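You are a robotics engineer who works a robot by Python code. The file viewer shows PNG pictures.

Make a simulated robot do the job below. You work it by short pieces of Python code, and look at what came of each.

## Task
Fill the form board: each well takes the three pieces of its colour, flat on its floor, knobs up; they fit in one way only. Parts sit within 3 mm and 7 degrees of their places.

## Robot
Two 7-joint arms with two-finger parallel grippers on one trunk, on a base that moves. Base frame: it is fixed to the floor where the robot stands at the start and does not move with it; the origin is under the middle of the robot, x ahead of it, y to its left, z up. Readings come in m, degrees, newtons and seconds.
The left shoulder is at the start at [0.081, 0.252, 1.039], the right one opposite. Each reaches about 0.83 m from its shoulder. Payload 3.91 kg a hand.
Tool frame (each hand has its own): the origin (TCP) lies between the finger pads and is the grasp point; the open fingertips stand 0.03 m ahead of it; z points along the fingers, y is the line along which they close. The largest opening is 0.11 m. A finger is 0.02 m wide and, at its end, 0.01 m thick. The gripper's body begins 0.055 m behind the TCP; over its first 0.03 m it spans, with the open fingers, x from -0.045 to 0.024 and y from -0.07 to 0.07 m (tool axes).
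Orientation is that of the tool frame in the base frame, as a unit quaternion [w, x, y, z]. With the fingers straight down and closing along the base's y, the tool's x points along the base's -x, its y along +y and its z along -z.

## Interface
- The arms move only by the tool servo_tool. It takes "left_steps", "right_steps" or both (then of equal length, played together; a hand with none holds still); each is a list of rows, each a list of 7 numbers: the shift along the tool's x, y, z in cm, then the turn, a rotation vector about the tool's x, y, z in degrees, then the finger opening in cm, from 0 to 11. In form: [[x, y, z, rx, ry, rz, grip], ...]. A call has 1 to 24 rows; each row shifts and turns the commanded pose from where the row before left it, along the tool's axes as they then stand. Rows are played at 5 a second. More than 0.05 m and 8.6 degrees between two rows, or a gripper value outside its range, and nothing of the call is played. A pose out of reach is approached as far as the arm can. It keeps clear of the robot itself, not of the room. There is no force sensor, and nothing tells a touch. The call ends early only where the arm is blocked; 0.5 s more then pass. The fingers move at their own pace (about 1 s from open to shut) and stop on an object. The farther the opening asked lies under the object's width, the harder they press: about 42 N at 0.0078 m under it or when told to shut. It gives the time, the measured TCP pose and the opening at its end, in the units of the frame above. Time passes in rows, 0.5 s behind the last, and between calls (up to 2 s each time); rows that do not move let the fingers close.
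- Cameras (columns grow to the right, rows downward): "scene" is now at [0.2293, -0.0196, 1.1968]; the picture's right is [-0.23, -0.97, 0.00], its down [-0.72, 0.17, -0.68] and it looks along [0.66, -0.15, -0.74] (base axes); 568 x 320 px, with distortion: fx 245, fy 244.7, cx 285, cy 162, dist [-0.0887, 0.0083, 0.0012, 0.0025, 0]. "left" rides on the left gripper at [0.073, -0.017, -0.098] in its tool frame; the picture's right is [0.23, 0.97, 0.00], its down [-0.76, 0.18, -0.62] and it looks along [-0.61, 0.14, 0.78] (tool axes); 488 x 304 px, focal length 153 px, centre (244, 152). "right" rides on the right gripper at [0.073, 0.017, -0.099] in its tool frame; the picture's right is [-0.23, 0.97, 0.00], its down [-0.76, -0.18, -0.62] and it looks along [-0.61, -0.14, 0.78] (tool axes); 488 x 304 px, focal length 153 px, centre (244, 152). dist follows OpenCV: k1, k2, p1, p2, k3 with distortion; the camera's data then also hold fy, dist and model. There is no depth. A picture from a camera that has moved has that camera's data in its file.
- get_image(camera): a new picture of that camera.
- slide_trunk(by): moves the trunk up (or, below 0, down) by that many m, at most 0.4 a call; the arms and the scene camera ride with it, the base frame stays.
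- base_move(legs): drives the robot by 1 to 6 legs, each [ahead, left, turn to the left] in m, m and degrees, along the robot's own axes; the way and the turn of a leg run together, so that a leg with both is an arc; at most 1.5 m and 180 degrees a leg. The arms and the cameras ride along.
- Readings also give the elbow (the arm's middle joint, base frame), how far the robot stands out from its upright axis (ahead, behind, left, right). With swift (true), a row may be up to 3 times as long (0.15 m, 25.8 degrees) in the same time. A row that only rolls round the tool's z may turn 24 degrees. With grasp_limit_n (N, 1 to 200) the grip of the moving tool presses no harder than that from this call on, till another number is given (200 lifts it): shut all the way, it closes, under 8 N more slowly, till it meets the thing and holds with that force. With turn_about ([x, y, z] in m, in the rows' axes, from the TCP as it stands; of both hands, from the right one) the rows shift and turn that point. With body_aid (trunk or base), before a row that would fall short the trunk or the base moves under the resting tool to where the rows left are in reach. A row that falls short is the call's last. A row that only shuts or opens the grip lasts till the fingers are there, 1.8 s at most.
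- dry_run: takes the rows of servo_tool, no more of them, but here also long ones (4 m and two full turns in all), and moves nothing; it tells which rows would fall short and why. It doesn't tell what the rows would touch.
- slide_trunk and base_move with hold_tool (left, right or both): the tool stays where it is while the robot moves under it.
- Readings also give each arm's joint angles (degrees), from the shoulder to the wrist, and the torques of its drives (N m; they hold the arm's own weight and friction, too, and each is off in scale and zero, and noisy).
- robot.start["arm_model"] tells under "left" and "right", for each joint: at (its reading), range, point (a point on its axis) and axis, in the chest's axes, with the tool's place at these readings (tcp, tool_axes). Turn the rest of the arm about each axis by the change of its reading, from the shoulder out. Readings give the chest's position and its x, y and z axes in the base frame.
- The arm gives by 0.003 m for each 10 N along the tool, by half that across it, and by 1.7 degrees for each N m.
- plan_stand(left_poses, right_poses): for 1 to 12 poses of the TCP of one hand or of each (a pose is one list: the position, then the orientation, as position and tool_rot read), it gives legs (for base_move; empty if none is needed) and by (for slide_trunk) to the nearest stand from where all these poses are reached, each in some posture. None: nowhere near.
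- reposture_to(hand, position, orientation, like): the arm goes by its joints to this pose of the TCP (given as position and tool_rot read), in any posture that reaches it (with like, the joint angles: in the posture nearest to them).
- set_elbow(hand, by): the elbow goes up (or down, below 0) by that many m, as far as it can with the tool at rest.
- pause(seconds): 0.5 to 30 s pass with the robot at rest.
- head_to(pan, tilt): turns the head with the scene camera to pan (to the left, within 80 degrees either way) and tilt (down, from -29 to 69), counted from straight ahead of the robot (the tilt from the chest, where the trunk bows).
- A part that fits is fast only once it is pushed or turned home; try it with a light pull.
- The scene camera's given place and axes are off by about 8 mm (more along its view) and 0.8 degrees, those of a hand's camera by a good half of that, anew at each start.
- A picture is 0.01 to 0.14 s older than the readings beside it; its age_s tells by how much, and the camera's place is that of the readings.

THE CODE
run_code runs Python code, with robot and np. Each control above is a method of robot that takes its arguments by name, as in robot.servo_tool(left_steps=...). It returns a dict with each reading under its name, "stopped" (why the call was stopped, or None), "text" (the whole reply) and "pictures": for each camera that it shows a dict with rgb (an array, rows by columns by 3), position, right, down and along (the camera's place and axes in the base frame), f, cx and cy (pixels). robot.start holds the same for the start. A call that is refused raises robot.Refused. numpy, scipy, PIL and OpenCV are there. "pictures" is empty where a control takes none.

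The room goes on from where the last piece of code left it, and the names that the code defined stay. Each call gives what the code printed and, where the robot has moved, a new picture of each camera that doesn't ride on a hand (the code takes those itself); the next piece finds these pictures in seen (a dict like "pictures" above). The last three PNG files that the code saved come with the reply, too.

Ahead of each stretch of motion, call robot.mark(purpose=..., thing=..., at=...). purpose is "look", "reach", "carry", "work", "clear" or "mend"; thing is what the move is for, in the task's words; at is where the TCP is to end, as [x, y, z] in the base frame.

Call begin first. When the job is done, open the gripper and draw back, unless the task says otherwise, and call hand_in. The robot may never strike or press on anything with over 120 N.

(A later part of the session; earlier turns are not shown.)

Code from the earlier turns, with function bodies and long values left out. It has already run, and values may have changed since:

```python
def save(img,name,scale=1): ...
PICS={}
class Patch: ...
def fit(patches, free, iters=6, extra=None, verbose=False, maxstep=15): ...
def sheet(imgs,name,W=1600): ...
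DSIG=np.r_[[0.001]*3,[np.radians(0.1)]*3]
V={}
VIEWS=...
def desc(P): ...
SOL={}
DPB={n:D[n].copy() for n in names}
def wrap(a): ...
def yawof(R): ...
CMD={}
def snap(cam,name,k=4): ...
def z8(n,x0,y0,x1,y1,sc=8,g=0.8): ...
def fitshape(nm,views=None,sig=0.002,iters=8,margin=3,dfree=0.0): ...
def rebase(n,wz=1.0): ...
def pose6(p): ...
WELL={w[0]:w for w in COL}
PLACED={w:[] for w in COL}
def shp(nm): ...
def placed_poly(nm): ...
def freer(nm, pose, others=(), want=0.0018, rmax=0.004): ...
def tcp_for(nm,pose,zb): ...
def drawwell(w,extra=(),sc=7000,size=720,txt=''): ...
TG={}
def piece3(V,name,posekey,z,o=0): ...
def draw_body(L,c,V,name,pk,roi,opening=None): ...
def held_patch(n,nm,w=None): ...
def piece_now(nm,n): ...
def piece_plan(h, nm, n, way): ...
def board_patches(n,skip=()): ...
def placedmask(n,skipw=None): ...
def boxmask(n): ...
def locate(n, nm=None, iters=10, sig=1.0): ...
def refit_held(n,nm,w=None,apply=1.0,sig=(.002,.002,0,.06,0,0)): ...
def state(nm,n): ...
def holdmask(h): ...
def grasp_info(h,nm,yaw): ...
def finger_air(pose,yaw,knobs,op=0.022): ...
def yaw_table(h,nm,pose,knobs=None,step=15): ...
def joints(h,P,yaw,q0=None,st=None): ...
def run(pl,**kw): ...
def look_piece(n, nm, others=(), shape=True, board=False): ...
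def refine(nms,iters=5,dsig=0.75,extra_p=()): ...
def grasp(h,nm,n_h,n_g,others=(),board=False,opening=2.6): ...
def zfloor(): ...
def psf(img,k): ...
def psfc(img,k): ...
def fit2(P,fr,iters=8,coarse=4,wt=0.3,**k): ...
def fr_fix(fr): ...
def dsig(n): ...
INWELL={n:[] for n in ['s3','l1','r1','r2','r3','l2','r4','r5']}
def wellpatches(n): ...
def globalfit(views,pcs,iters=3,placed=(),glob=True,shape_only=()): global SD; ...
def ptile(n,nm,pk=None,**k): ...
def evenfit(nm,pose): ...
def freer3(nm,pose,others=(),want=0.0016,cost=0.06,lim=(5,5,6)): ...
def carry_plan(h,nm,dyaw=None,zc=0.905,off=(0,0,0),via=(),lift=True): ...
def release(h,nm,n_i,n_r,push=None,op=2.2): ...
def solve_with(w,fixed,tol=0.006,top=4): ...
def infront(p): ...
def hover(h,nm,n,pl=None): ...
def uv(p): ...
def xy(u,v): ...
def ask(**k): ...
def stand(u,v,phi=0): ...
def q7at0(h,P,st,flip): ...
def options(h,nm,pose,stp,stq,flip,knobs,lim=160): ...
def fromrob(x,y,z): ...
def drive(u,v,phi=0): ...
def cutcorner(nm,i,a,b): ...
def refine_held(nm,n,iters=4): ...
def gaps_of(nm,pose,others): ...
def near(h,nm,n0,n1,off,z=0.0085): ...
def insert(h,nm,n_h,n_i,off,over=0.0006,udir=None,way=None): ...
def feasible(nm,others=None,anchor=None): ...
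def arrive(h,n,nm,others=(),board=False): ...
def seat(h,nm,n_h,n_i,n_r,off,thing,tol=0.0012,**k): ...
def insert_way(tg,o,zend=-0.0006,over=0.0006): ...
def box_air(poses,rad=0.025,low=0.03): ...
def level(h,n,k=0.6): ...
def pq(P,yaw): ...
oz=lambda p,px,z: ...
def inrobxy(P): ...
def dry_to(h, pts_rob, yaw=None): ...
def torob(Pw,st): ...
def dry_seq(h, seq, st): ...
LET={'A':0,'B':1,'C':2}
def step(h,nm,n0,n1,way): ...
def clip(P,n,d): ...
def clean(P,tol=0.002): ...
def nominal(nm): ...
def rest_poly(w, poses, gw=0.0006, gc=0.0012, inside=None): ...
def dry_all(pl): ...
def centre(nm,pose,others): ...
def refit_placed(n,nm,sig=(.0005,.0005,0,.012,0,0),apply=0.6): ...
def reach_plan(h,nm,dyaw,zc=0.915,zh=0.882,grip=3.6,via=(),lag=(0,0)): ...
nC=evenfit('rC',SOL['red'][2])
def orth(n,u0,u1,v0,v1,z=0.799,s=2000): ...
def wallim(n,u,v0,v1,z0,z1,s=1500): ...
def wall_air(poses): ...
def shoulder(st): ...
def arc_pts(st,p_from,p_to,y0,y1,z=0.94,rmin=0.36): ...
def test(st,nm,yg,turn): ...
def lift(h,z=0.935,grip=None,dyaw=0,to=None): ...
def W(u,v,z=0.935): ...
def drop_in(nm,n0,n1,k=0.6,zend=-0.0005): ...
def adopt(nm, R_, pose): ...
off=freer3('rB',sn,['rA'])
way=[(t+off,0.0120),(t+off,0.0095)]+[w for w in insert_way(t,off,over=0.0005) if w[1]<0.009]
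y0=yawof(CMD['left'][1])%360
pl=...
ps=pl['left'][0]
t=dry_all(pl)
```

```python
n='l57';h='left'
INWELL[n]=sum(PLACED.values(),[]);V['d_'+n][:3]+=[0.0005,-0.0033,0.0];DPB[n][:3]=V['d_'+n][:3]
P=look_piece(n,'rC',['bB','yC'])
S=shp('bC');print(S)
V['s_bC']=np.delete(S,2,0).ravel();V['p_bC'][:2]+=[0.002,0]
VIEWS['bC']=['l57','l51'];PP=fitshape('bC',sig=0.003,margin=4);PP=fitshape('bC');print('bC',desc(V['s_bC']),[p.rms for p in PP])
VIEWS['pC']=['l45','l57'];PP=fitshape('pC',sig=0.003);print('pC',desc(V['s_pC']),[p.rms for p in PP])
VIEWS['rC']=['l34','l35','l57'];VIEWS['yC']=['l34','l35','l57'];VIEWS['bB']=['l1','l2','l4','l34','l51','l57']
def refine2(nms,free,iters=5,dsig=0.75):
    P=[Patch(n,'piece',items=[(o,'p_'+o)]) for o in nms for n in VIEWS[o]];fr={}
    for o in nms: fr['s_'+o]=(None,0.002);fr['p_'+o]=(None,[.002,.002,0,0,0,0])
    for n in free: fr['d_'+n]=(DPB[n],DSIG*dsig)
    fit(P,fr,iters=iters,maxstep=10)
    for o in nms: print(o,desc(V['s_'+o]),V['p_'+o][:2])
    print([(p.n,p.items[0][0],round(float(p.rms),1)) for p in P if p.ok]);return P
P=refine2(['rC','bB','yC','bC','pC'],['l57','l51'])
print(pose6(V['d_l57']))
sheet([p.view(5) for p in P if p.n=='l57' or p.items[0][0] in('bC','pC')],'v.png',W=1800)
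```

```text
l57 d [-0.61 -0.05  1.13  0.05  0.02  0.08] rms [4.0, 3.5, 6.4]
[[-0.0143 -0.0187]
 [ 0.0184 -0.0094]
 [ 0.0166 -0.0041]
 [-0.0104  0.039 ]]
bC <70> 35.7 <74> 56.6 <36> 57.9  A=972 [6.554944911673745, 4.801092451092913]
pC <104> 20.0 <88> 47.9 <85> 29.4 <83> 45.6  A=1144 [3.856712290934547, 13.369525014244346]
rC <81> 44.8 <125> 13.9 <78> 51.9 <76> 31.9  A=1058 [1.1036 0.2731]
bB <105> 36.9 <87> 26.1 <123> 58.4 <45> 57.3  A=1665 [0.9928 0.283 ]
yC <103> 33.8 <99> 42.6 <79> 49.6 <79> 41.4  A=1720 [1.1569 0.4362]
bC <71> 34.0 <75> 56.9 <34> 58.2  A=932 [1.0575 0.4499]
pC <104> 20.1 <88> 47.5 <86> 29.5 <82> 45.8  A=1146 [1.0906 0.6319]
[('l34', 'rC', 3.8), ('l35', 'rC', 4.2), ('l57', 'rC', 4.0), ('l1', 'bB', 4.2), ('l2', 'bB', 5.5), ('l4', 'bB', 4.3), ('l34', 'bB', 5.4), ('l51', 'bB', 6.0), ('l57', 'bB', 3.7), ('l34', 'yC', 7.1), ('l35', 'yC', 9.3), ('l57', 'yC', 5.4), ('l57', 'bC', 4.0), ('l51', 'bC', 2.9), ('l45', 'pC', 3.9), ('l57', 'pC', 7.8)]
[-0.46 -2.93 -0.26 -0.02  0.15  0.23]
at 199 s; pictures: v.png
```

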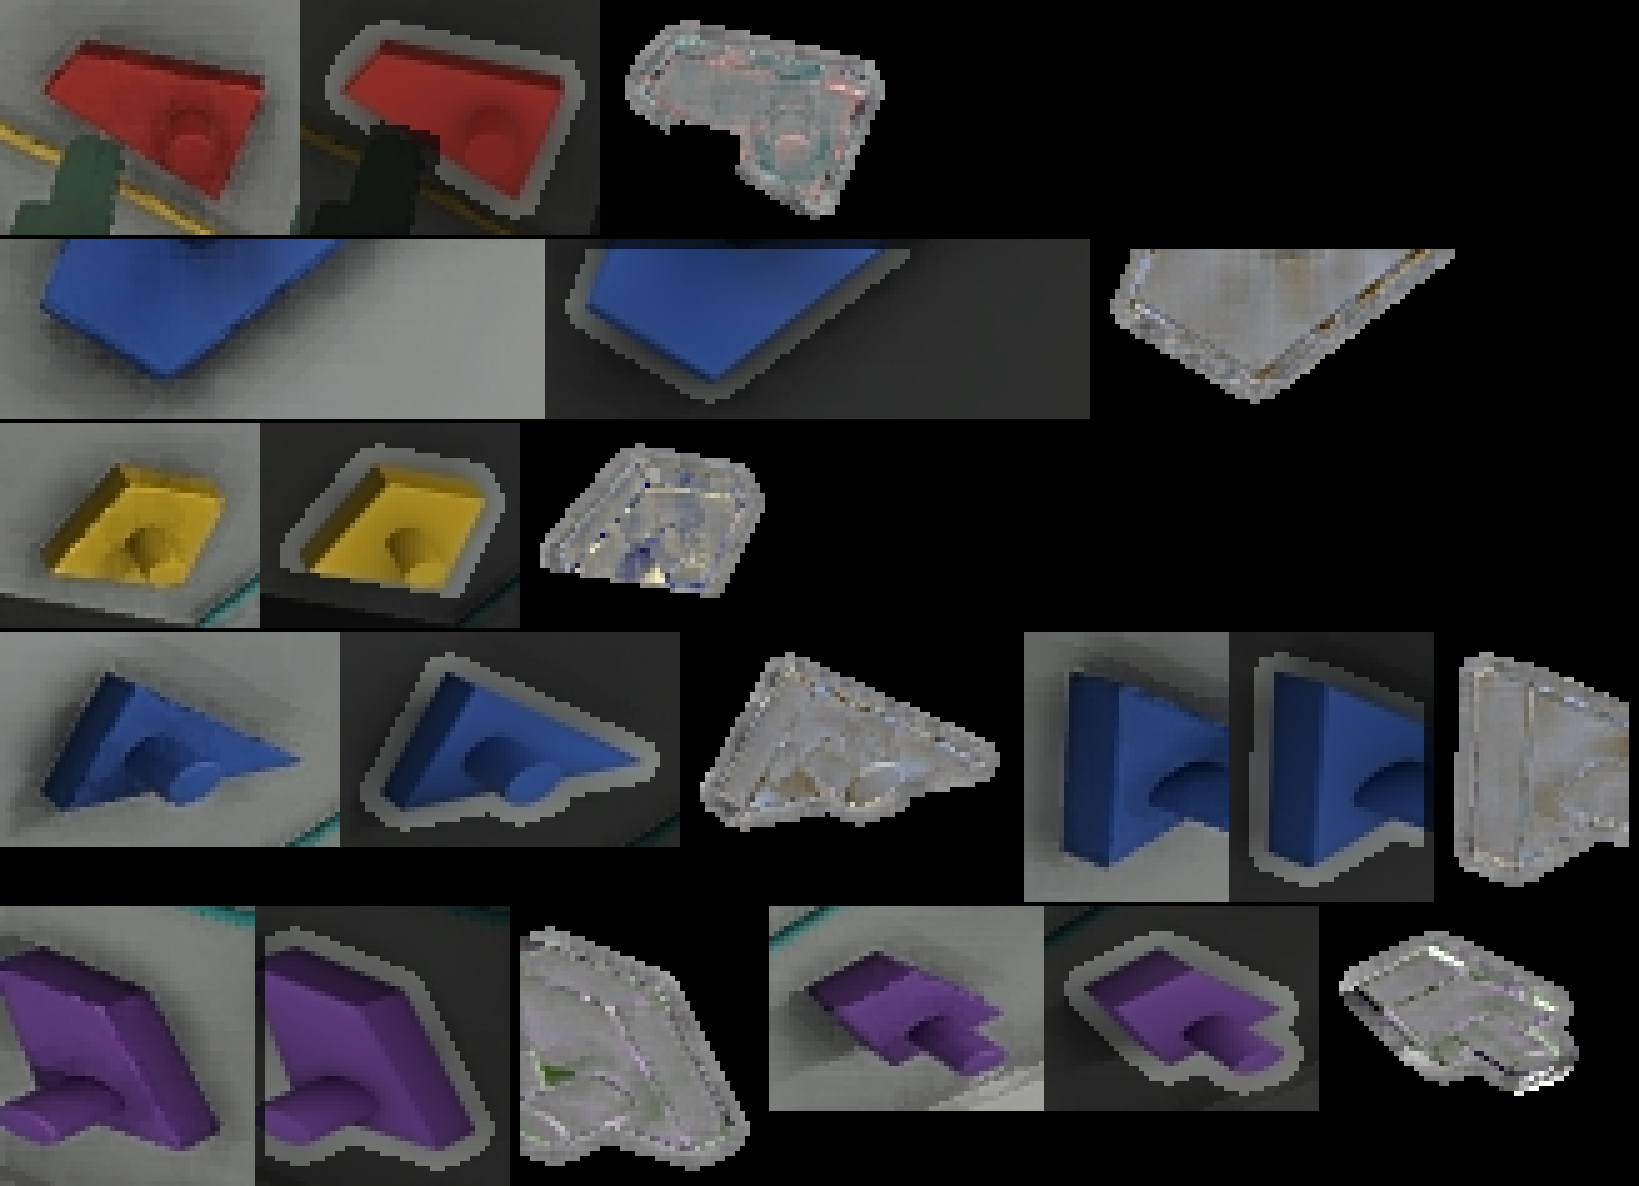

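```python
def refine3(nms,free,anch=(),iters=6,dsig=0.9):
    P=[Patch(n,'piece',items=[(o,'p_'+o)]) for o in nms for n in VIEWS[o]]+[Patch(n,'piece',items=[(o,'p_'+o)]) for n,o in anch];fr={}
    for o in nms: fr['s_'+o]=(None,0.002);fr['p_'+o]=(None,[.002,.002,0,0,0,0])
    for o in {o for n,o in anch}: fr['p_'+o]=(None,[.001,.001,0,.01,0,0])
    for n in free: fr['d_'+n]=(DPB[n],DSIG*dsig)
    fit(P,fr,iters=iters,maxstep=10)
    for o in nms: print(o,desc(V['s_'+o]),V['p_'+o][:2])
    print([(p.n,p.items[0][0],round(float(p.rms),1)) for p in P if p.ok]);return P
ANCH=[('l34','yB'),('l34','rA'),('l35','rA'),('l45','gC'),('l45','rB'),('l51','rB'),('l28','gC'),('l28','rA'),('l2','yB'),('l2','rA')]
P=refine3(['rC','bB','yC','bC','pC'],['l57','l51','l34','l35','l45'],ANCH)
for n in ['l57','l51','l34','l35','l45']: print(n,pose6(V['d_'+n]-DPB[n]))
im=grasp('left','rC','l57','l58',others=['bC','yC'])
refine_held('rC','l58')
sheet([im,z8('l58',180,60,320,170,5)],'v.png',W=1700);save(PICS['l58']['rgb'],'b.png',3)
```

```text
rC <81> 44.8 <125> 14.0 <78> 52.1 <76> 32.0  A=1065 [1.104  0.2742]
bB <104> 37.1 <88> 26.2 <123> 58.3 <45> 57.6  A=1679 [0.9929 0.2832]
yC <103> 34.1 <98> 42.6 <79> 49.5 <79> 41.3  A=1722 [1.1575 0.4366]
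bC <71> 34.1 <75> 56.9 <34> 58.2  A=936 [1.0581 0.4502]
pC <103> 20.4 <88> 47.3 <87> 29.3 <82> 46.2  A=1152 [1.0924 0.632 ]
[('l34', 'rC', 3.5), ('l35', 'rC', 3.4), ('l57', 'rC', 4.0), ('l1', 'bB', 4.3), ('l2', 'bB', 4.8), ('l4', 'bB', 4.7), ('l34', 'bB', 5.6), ('l51', 'bB', 5.9), ('l57', 'bB', 3.4), ('l34', 'yC', 7.0), ('l35', 'yC', 9.0), ('l57', 'yC', 5.4), ('l57', 'bC', 4.0), ('l51', 'bC', 2.9), ('l45', 'pC', 3.9), ('l57', 'pC', 6.4), ('l34', 'yB', 4.6), ('l34', 'rA', 5.1), ('l35', 'rA', 4.5), ('l45', 'gC', 4.0), ('l45', 'rB', 6.4), ('l51', 'rB', 4.7), ('l28', 'gC', 4.8), ('l28', 'rA', 12.7), ('l2', 'yB', 6.2), ('l2', 'rA', 10.2)]
l57 [-0.77  0.03 -0.33  0.01  0.11  0.07]
l51 [ 1.2  -1.25  0.25  0.05 -0.08  0.04]
l34 [-1.62 -0.88 -0.18 -0.02  0.1  -0.11]
l35 [-0.71 -0.07  0.8  -0.08  0.08 -0.07]
l45 [-0.13 -0.82 -0.46 -0.06 -0.1  -0.15]
rebase left [-4.36 -0.23  0.92] rot [-0.3   0.01  0.16]
left at [1.1041 0.2771 0.8432] err mm [0.1 2.9 1.4] deg [-0.    0.11  0.04] w 0.0106 q [ 102.   84.  -67.   68.  -92.   91. -160.]
at grip: tcp-cmd [-0.17 -0.92  0.55] seen [('piece', 4.0), ('piece', 4.7)]
held [ 0.    0.   -0.55 -3.22  0.    0.  ] -> [ 1.44 -0.03 -0.55 -2.32  0.    0.  ] sd [0.05 0.07 0.   0.15 0.   0.  ] rms 3.7
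held [ 1.44 -0.03 -0.55 -2.32  0.    0.  ] -> [ 1.43 -0.02 -0.55 -2.32  0.    0.  ] sd [0.05 0.07 0.   0.15 0.   0.  ] rms 3.7
rC <81> 44.7 <125> 14.0 <78> 52.1 <76> 32.0  A=1064 [ 1.45 -0.02 -0.55 -2.34  0.    0.  ]
at 201 s; pictures: scene, v.png, b.png
```

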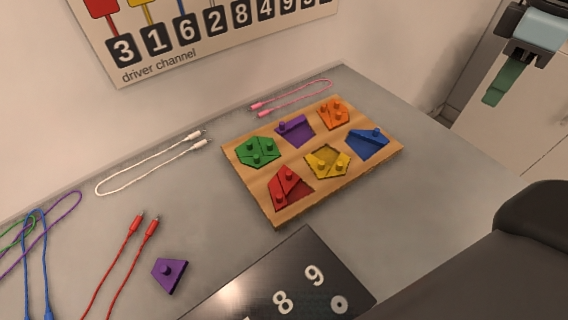

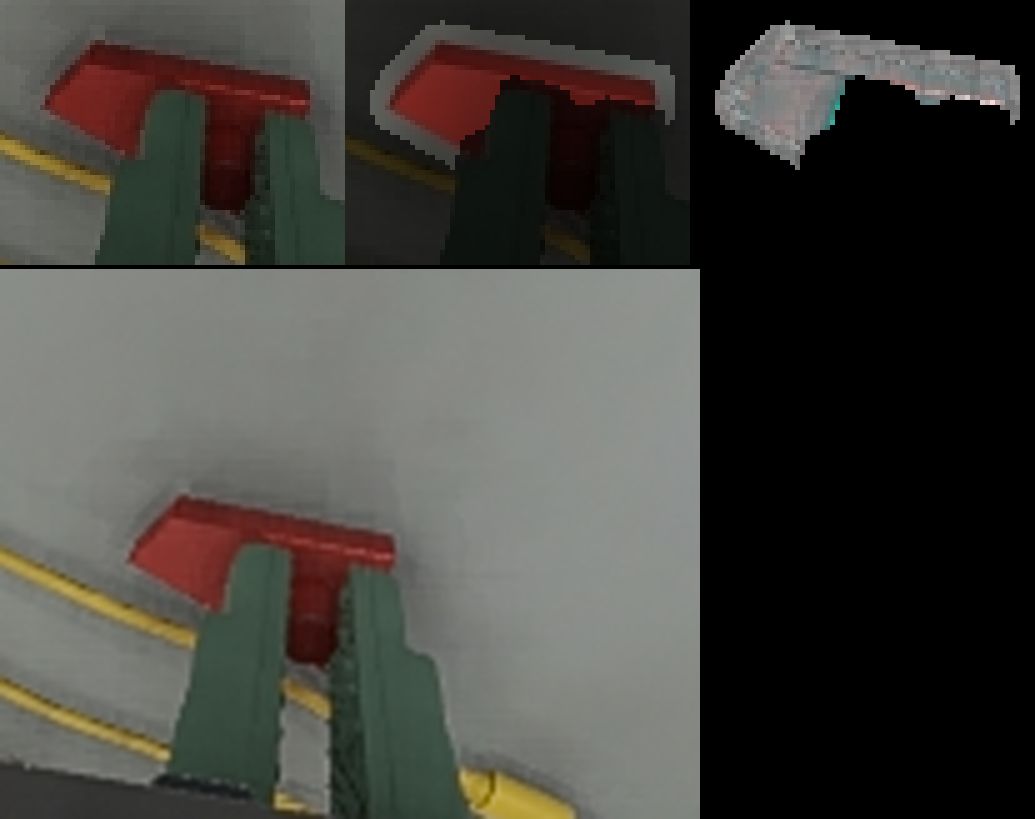

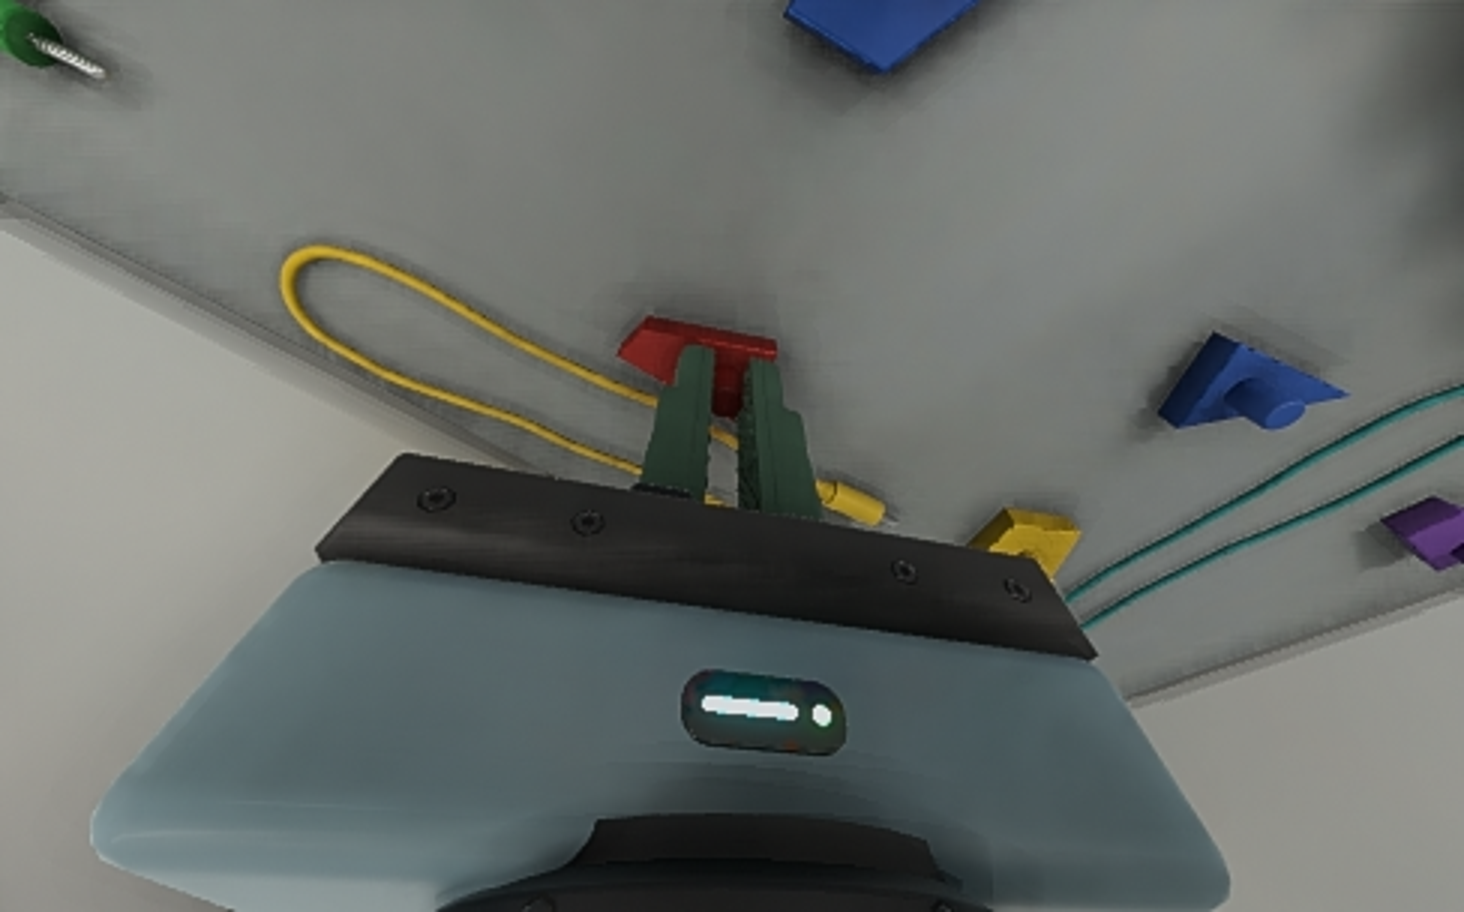

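```python
TG['rC']=centre('rC',evenfit('rC',nC),['rA','rB']);nom=evenfit('rC',TG['rC']);print(((TG['rC']-nom)*[1e3,1e3,57.3]).round(2))
sheet([drawwell('red',[('rC',TG['rC'],(255,0,0))])],'a.png')
rebase('l58',wz=0.7);level('left','l58')
HOV=0.029
pl={'left':carry_plan('left','rC',dyaw=170,off=np.array([0.001,-0.004,0]),zc=0.925,via=[W(0.875,0.58,0.93),W(0.84,0.32),W(0.79,0.0)])}
ps=pl['left'][0];print(len(ps),wall_air(ps),box_air(ps,rad=0.04,low=0.043),yawof(ps[-1][1]),finger_air(TG['rC'],yawof(ps[-1][1]),[V['p_w'+o][:2] for o in sum(PLACED.values(),[])]))
t=dry_all(pl);print(t)
if t.startswith('every') and wall_air(ps)[0]>0.025:
    robot.mark(purpose="carry",thing="red piece",at=[float(TG['rC'][0]),float(TG['rC'][1]),0.853])
    P=hover('left','rC','l59',pl)
```

```text
rC g=0.80 [(52, 0.78, 0.82), (32, 0.86, 0.74)]
rC entry offset [0.61 0.21] 0.1 air along the way [1.42, 1.27, 1.16, 1.04]
gaps [1.42 1.44 1.44 1.45 1.47 1.59 1.6  1.67]
rC g=0.80 [(52, 0.78, 0.82), (32, 0.86, 0.74)]
[0.61 0.21 0.12]
rebase left [-0.17 -0.92  0.55] rot [0.01 0.15 0.05]
26 (0.032, 0.319) 0.048 172.50574488171495 0.013991376690799374
every row is in reach
24 rows
left at [ 0.6261 -0.4217  0.9168] err mm [-1.3  3.9 -2.3] deg [ 0.43 -0.38  0.24] w 0.0106 q [130. -12. -85.  80. -84.  95. 117.]
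2 rows
left at [ 0.622  -0.4286  0.8816] err mm [ 0.3  4.  -1.8] deg [-0.13 -0.22  0.16] w 0.0106 q [127. -13. -88.  80. -87.  92. 119.]
l59 d [ 1.69  0.02 -1.18  0.18 -0.07 -0.08] sd [0.06 0.06 0.06 0.02 0.02 0.01] rms ['g7.0', 'p5.1', 'o8.2', 'r5.1', 'y6.7', 'b6.0', 'b4.5']
held [ 1.45 -0.02 -0.55 -2.34  0.    0.  ] -> [ 1.2  -0.02 -0.55 -2.86  0.    0.  ] sd [0.07 0.1  0.   0.22 0.   0.  ] rms 4.9
rC from target mm [ 2.9  -2.08] deg 0.09 above floor 27.03 tilt [-0.25 -0.04] gaps [-1.51 -1.37  0.11  0.12  1.17] tcp-cmd [ 1.72  1.89 -1.97]
at 207 s; pictures: scene, a.png, v.png, b.png
```

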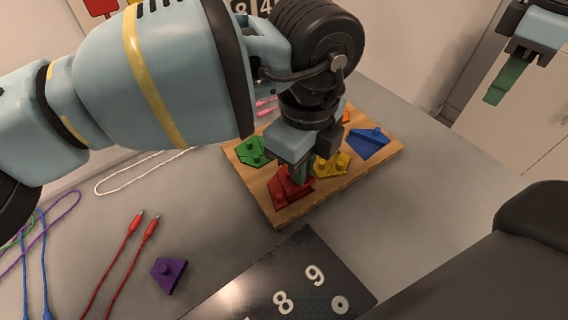

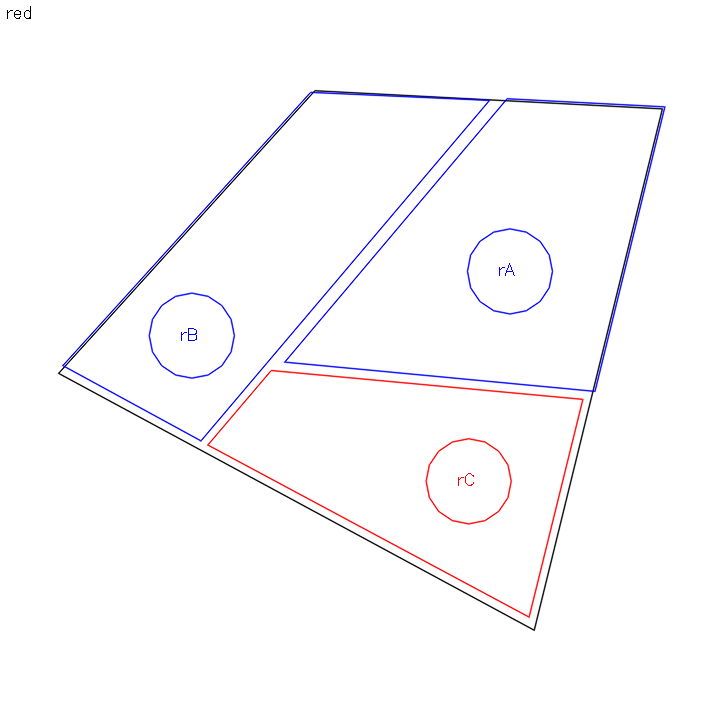

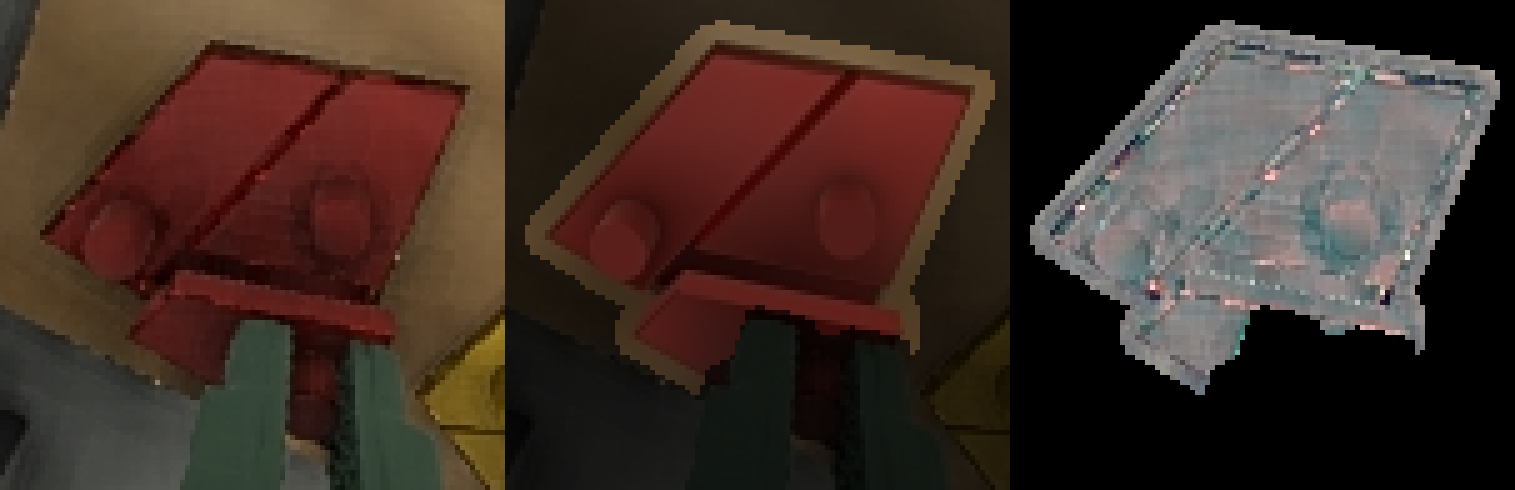

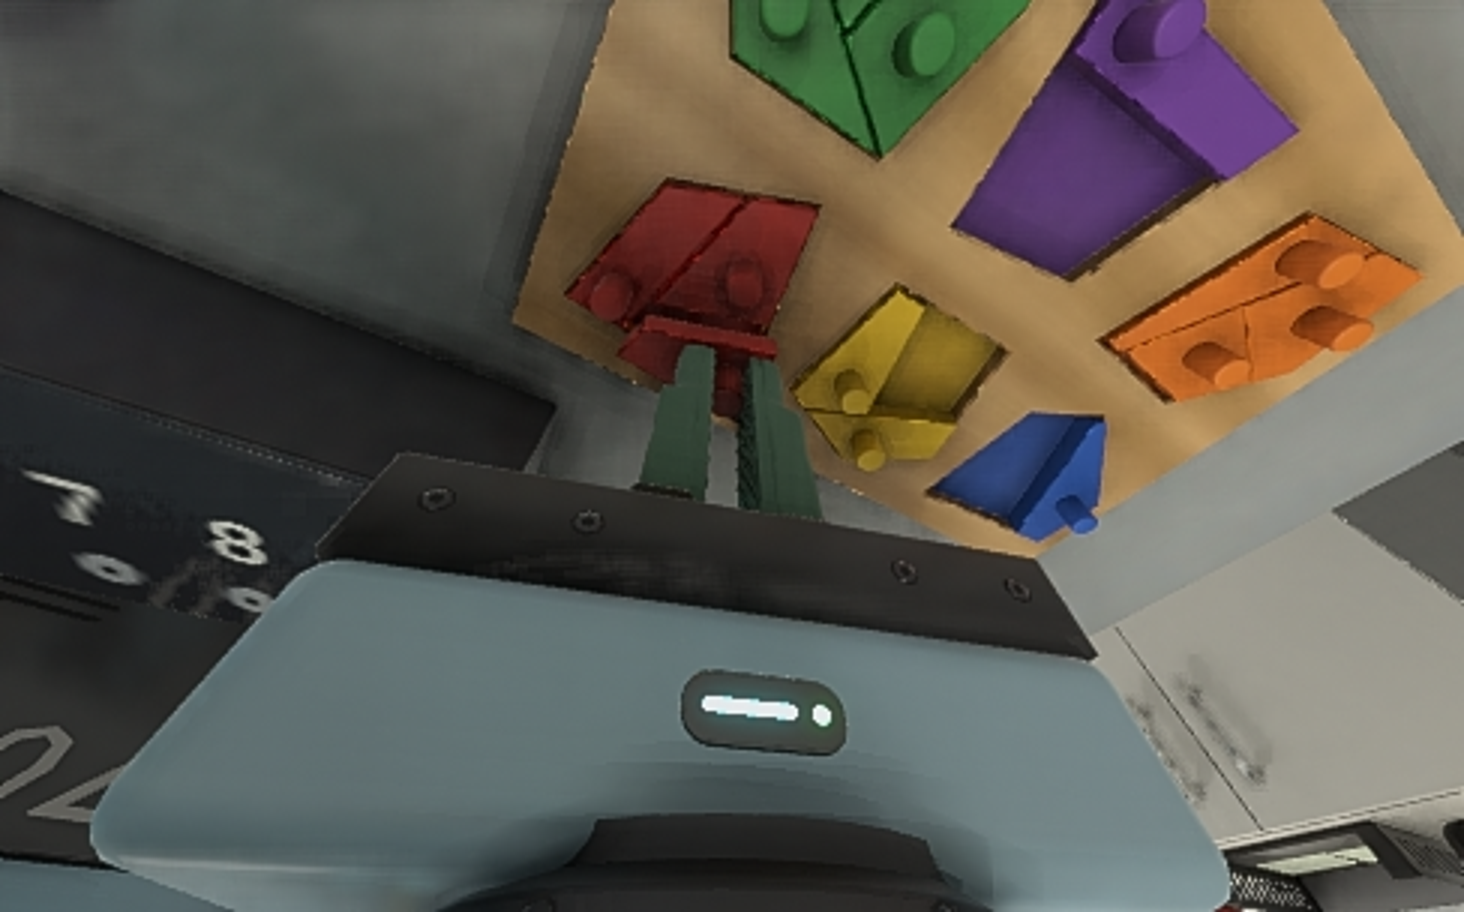

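```python
q=refit_placed('l59','rC')
TG['rC']=centre('rC',TG['rC'],['rA','rB']);V['p_hrC'][[0,3]]+=[-0.0001,np.radians(-0.15)]
t=TG['rC'];step('left','rC','l59','l60',[(t,0.021),(t,0.015),(t,0.012)])
```

```text
l59 d [ 1.68  0.07 -1.22  0.16 -0.07 -0.08] sd [0.06 0.06 0.06 0.02 0.02 0.01] rms ['g7.0', 'p5.1', 'o8.2', 'r5.1', 'y6.7', 'b5.9', 'b4.5']
rA moved [-0.13  0.06  0.    0.24  0.    0.  ] sd [0.16 0.14 0.   0.32 0.   0.  ]
rB moved [ 0.    0.36  0.   -0.39  0.    0.  ] sd [0.18 0.17 0.   0.18 0.   0.  ]
rC entry offset [-0.01  0.  ] 0.0 air along the way [1.42, 1.42, 1.42, 1.42]
gaps [1.42 1.43 1.44 1.45 1.47 1.53 1.56 1.58]
left at [ 0.6196 -0.4268  0.8676] err mm [ 0.9  3.7 -0.8] deg [-0.14 -0.34 -0.02] w 0.0106 q [126. -12. -89.  81. -88.  91. 120.]
l60 d [-0.01  0.53  0.42  0.15 -0.02  0.03] sd [0.05 0.06 0.06 0.02 0.02 0.01] rms ['g7.5', 'p5.5', 'o8.4', 'r5.1', 'y7.3', 'b6.4', 'b4.0']
held [ 1.35 -0.02 -0.55 -2.49  0.    0.  ] -> [ 1.13  0.04 -0.55 -2.52  0.    0.  ] sd [0.1  0.13 0.   0.31 0.   0.  ] rms 4.9
rC from target mm [0.08 0.76] deg -0.08 above floor 12.37 tilt [-0.3   0.01] gaps [0.78 0.89 1.19 1.27 1.48] tcp-cmd [ 1.75  2.69 -1.64]
at 208 s; pictures: scene, v.png
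```

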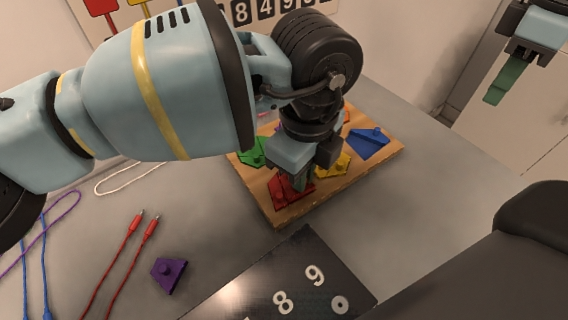

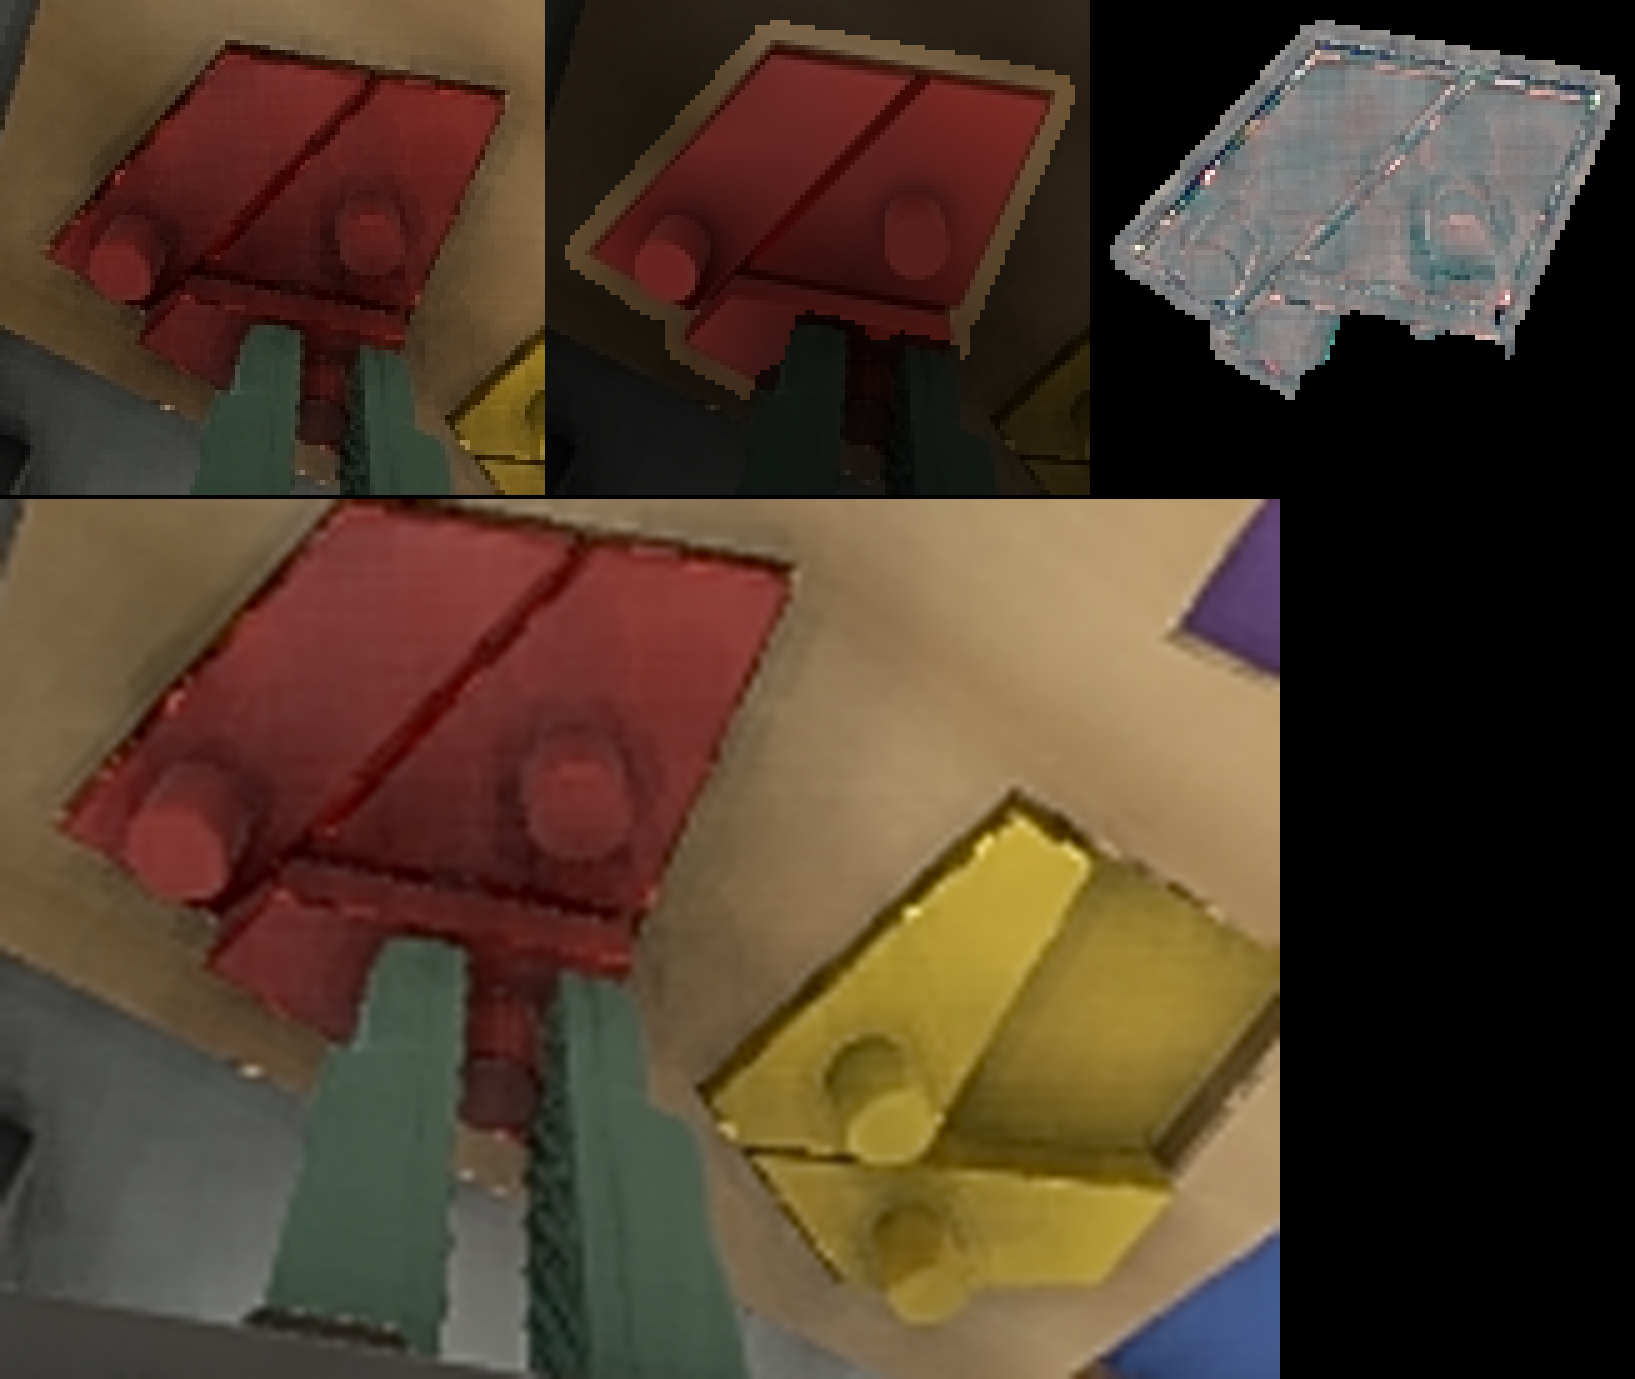

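```python
def finish(nm,n0,n1,n2,thing,k=0.6):
    p,z=drop_in(nm,n0,n1,k=k)
    if z<0.0016 and np.linalg.norm(p[:2]-TG[nm][:2])<0.0015:
        robot.mark(purpose="clear",thing=thing,at=[float(TG[nm][0]),float(TG[nm][1]),0.91]);release('left',nm,n1,n2);return True
    print('NOT RELEASED');return False
finish('rC','l60','l61','l62','red piece')
```

```text
left at [ 0.6183 -0.4273  0.8565] err mm [-0.4  3.7  1. ] deg [-0.25 -0.33 -0.07] w 0.0106 q [125. -12. -90.  81. -89.  90. 120.]
l61 d [-0.73 -0.17  1.34  0.1  -0.03  0.06] sd [0.05 0.06 0.05 0.01 0.02 0.01] rms ['g7.4', 'p4.9', 'o8.7', 'r4.3', 'y6.9', 'b6.2', 'b3.9']
held [ 1.35 -0.02 -0.55 -2.49  0.    0.  ] -> [ 1.54 -0.1  -0.55 -1.95  0.    0.  ] sd [0.15 0.14 0.   0.37 0.   0.  ] rms 4.3
rC from target mm [-0.63  0.19] deg -0.04 above floor 0.78 tilt [-0.3   0.08] gaps [0.82 0.93 1.44 1.51 1.69] tcp-cmd [ 1.09  2.62 -0.35]
left at [ 0.6182 -0.4273  0.8565] err mm [-0.5  3.7  1. ] deg [-0.25 -0.33 -0.07] w 0.0217 q [125. -13. -90.  81. -89.  90. 120.]
l62 d [-0.11 -0.17 -0.12  0.09 -0.04  0.05] sd [0.05 0.05 0.05 0.01 0.02 0.01] rms ['g8.2', 'p5.6', 'o9.6', 'r4.5', 'y7.3', 'b6.9', 'b4.0']
let go: moved [-0.04 -0.01  0.    0.03  0.    0.  ] from target [-0.67  0.18] -0.01 gaps [0.76 0.9  1.44 1.49 1.74 1.77] tcp moved [-0.03 -0.07 -0.19]
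at 210 s; pictures: scene, v.png
```

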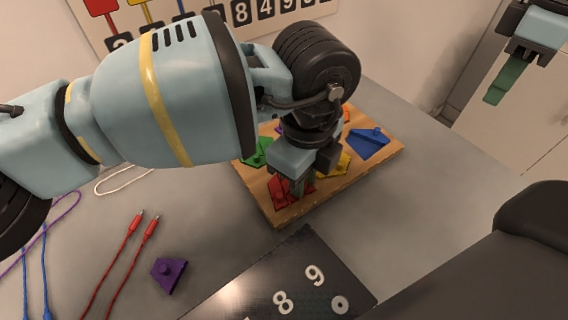

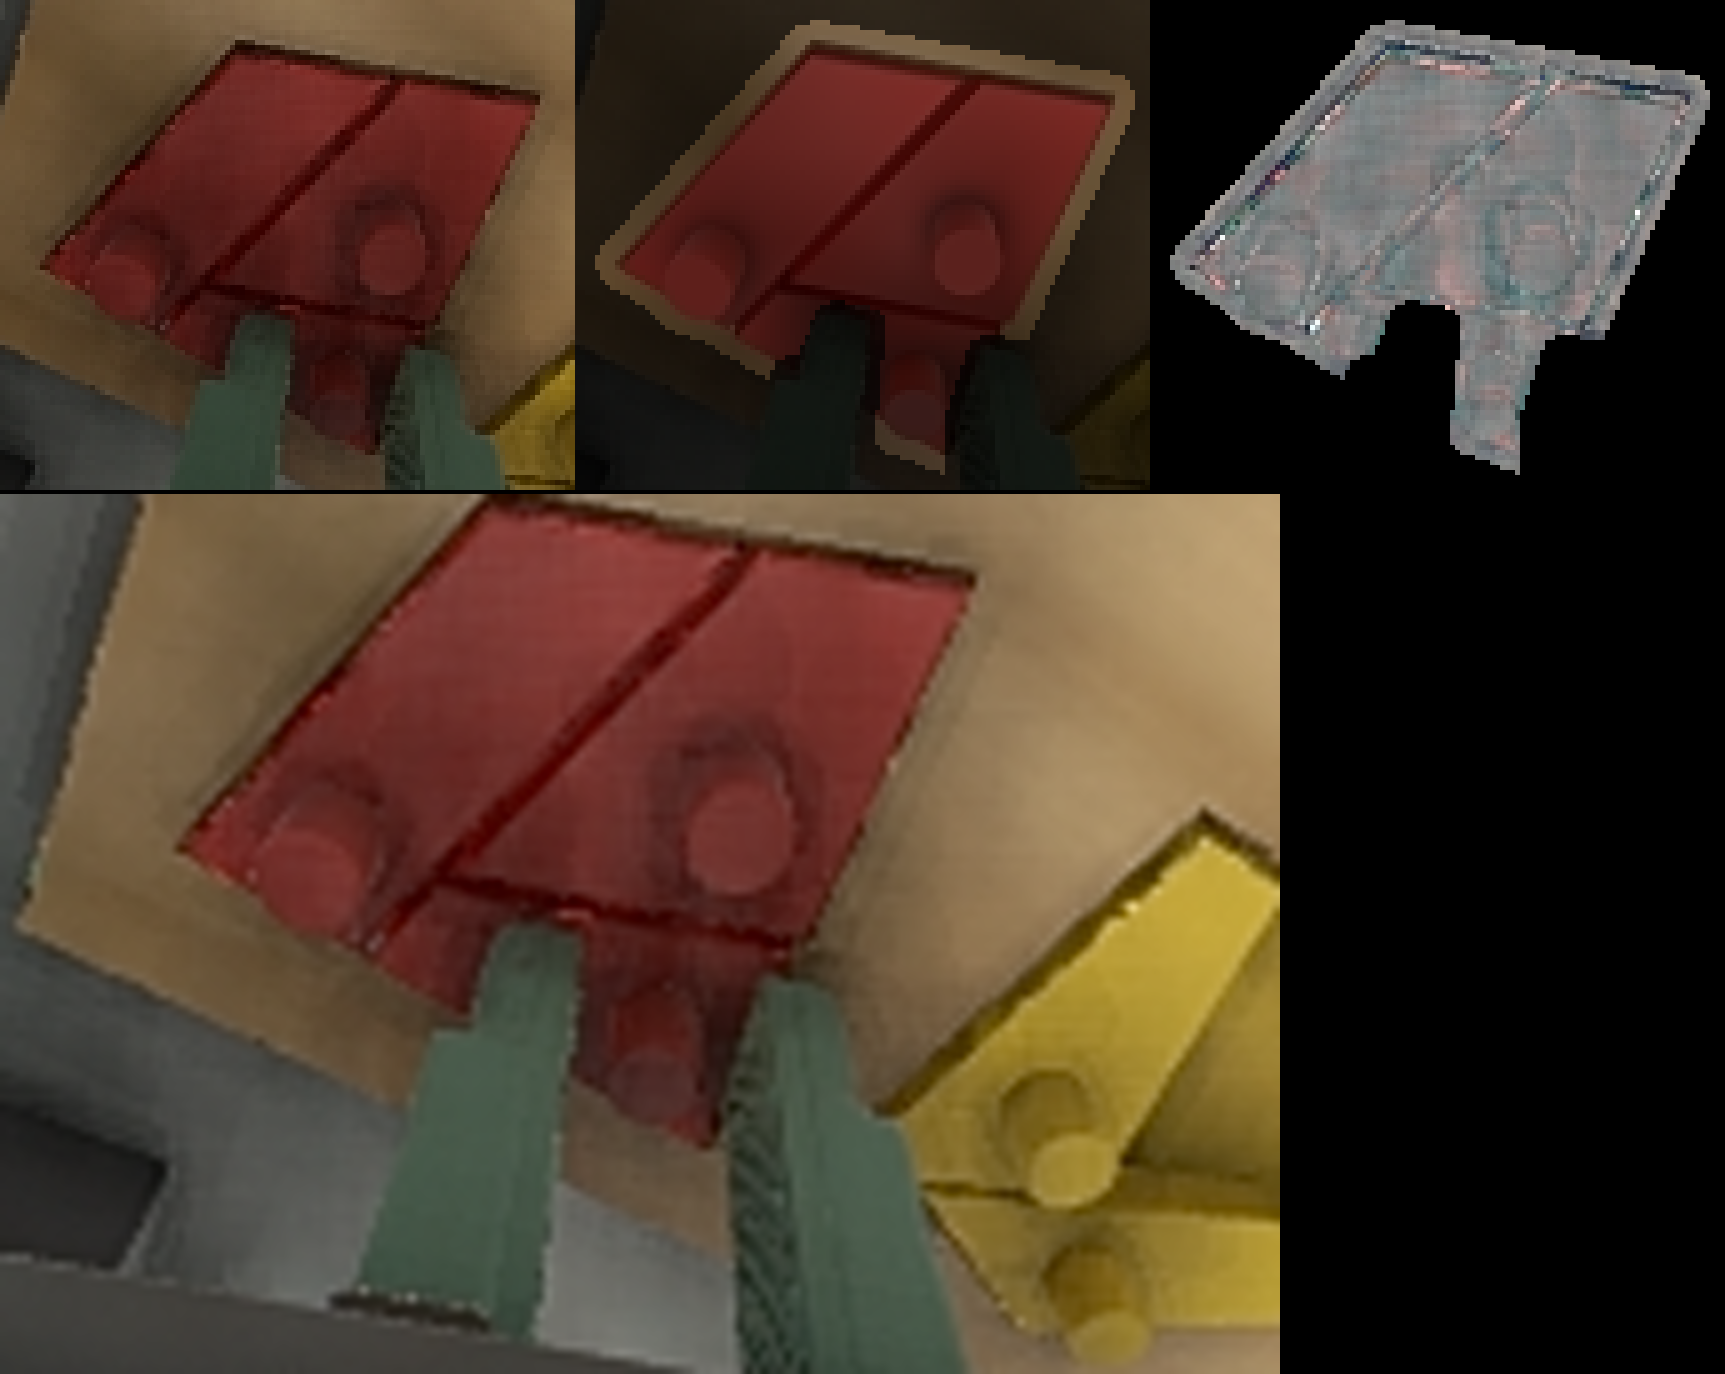

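```python
VIEWS['bC'].append('l58')
ims=[]
for w in ('blue','purple','yellow'):
    rs=solve_with(w,{o:V['p_w'+o][[0,1,3]] for o in PLACED[w]});print(w,[round(r[1]*1e3,2) for r in rs],((rs[0][0]-SOL[w])*[1e3,1e3,57.3]).round(1))
    SOL[w]=rs[0][0]
    ims.append(drawwell(w,[(w[0]+l,SOL[w][i],(255,0,0)) for i,l in enumerate('ABC') if w[0]+l not in PLACED[w]],sc=5500,size=580))
sheet(ims,'v.png',W=1800)
kn=[V['p_w'+o][:2] for o in sum(PLACED.values(),[])]
yaw_table('left','bC',SOL['blue'][2]);yaw_table('left','bB',SOL['blue'][1],kn+[SOL['blue'][2][:2]])
yaw_table('left','pA',SOL['purple'][0]);yaw_table('left','pC',SOL['purple'][2],kn+[SOL['purple'][0][:2]]);yaw_table('left','yC',SOL['yellow'][2])
```

```text
blue [0.14, 0.14, 0.14, -0.0] [[-0.3 -0.1  0.7]
 [-0.9 -0.3 -0.5]
 [-0.6 -0.3 -0. ]]
purple [-0.3, -0.3, -0.3, -0.3] [[  -0.9    2.2   -0. ]
 [   0.2    0.7 -360.2]
 [ -20.     1.6 -534.7]]
yellow [-0.3, -0.3, -2.36, -3.03] [[ 0.   0.   0. ]
 [ 0.1  0.2  0.7]
 [ 0.3 -0.2  1.3]]
bC turn -16.5 now 172.6
-180:0.75/-0  -165:0.77/1  -150:0.88/2  -135:0.94/1  -120:1.05/0  -105:1.12/5  -90:1.10/10  -75:1.08/12  -60:1.10/13  -45:0.86/12  -30:0.81/8  -15:0.80/3  0:0.73/-0  15:0.78/1  30:0.74/2  45:4.35/1  60:1.96/0  75:1.72/5  90:1.95/10  105:1.59/12  120:1.81/13  135:2.13/12  150:0.73/8  165:0.70/3
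bB turn 9.5 now 172.6
-180:0.42/14  -165:0.42/13  -150:0.43/10  -135:0.47/5  -120:0.52/1  -105:0.58/2  -90:0.64/3  -75:0.76/2  -60:0.74/1  -45:0.69/6  -30:0.63/10  -15:0.61/12  0:0.59/14  15:0.45/13  30:0.43/10  45:0.41/5  60:1.21/1  75:1.21/2  90:1.09/3  105:1.09/2  120:1.10/1  135:1.58/6  150:1.44/10  165:0.43/12
pA turn 146.4 now 172.6
-180:1.19/15  -165:0.59/16  -150:0.55/21  -135:0.55/26  -120:0.54/28  -105:0.54/27  -90:0.61/23  -75:0.66/18  -60:0.53/15  -45:0.67/15  -30:0.70/17  -15:0.73/16  0:0.71/15  15:0.67/16  30:0.64/21  45:0.61/26  60:0.52/28  75:0.74/27  90:0.73/23  105:0.63/18  120:0.63/15  135:0.63/15  150:0.63/17  165:0.77/16
pC turn 89.2 now 172.6
-180:0.69/16  -165:0.78/15  -150:2.03/14  -135:2.08/10  -120:2.18/5  -105:1.92/3  -90:3.80/5  -75:5.04/5  -60:0.72/3  -45:0.58/5  -30:0.51/10  -15:0.50/14  0:0.51/16  15:0.77/15  30:0.88/14  45:0.95/10  60:1.05/5  75:1.18/3  90:1.10/5  105:1.06/5  120:0.89/3  135:0.83/5  150:0.73/10  165:0.58/14
yC turn 72.5 now 172.6
-180:0.61/12  -165:0.59/11  -150:0.52/15  -135:0.46/19  -120:0.53/15  -105:0.72/10  -90:0.74/8  -75:0.66/10  -60:0.53/11  -45:0.53/9  -30:0.53/9  -15:0.72/13  0:0.86/12  15:0.53/11  30:0.52/15  45:0.52/19  60:0.55/15  75:0.73/10  90:0.76/8  105:0.66/10  120:0.42/11  135:0.44/9  150:0.54/9  165:0.61/13
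at 210 s; pictures: v.png
```

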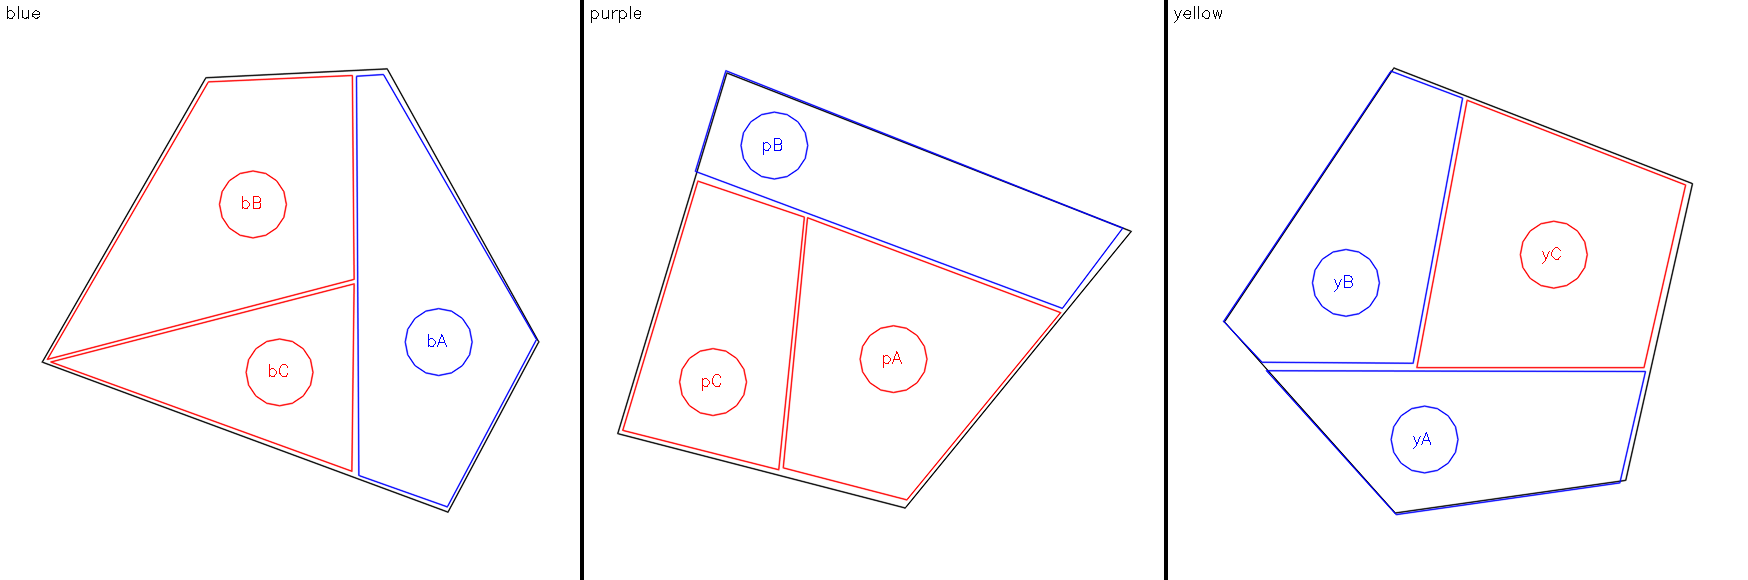

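```python
def test_place(st,nm,y):
    t=SOL[WELL[nm[0]]][LET[nm[1]]][:2];sh=yawof(CMD['left'][1])-yawof(CMD['left'][1])%360
    return dry_seq('left',[(np.r_[t,0.925],y+sh),(np.r_[t,0.852],y+sh)],st)
for st in [(0.318,-0.09,-12),(0.318,-0.105,-12),(0.33,-0.10,-12),(0.305,-0.09,-15),(0.305,-0.075,-15),(0.305,-0.105,-15)]:
    print(st,shoulder(st).round(3),'bC',test_place(st,'bC',138)[:100])
    for nm,yg,tn in [('bB',180,10),('pA',60,146)]: print('  ',nm,test(st,nm,yg,tn)[:130])
rebase('l62',wz=0.7);level('left','l62')
pl={'left':reach_plan('left','bC',dyaw=wrap(155-yawof(CMD['left'][1])),zc=0.925,via=[W(0.79,0.0),W(0.83,0.32)],lag=(0.002,0.002))}
ps=pl['left'][0];print(len(ps),wall_air(ps),box_air(ps));print(dry_all(pl))
```

```text
(0.318, -0.09, -12) [0.45 0.14] bC left hand would fall short: row 1 (row 1: the arm would meet the robot's body; short by 0.023 m and 
   bB ok
   pA ok
(0.318, -0.105, -12) [0.45  0.125] bC ok
   bB ok
   pA ok
(0.33, -0.1, -12) [0.462 0.13 ] bC ok
   bB ok
   pA ok
(0.305, -0.09, -15) [0.448 0.132] bC ok
   bB ok
   pA ok
(0.305, -0.075, -15) [0.448 0.147] bC ok
   bB ok
   pA ok
(0.305, -0.105, -15) [0.448 0.117] bC ok
   bB ok
   pA ok
rebase left [ 1.07  2.55 -0.54] rot [-0.09 -0.3  -0.01]
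28 (0.081, 0.172) 0.052
every row is in reach
at 210 s; pictures: scene
```

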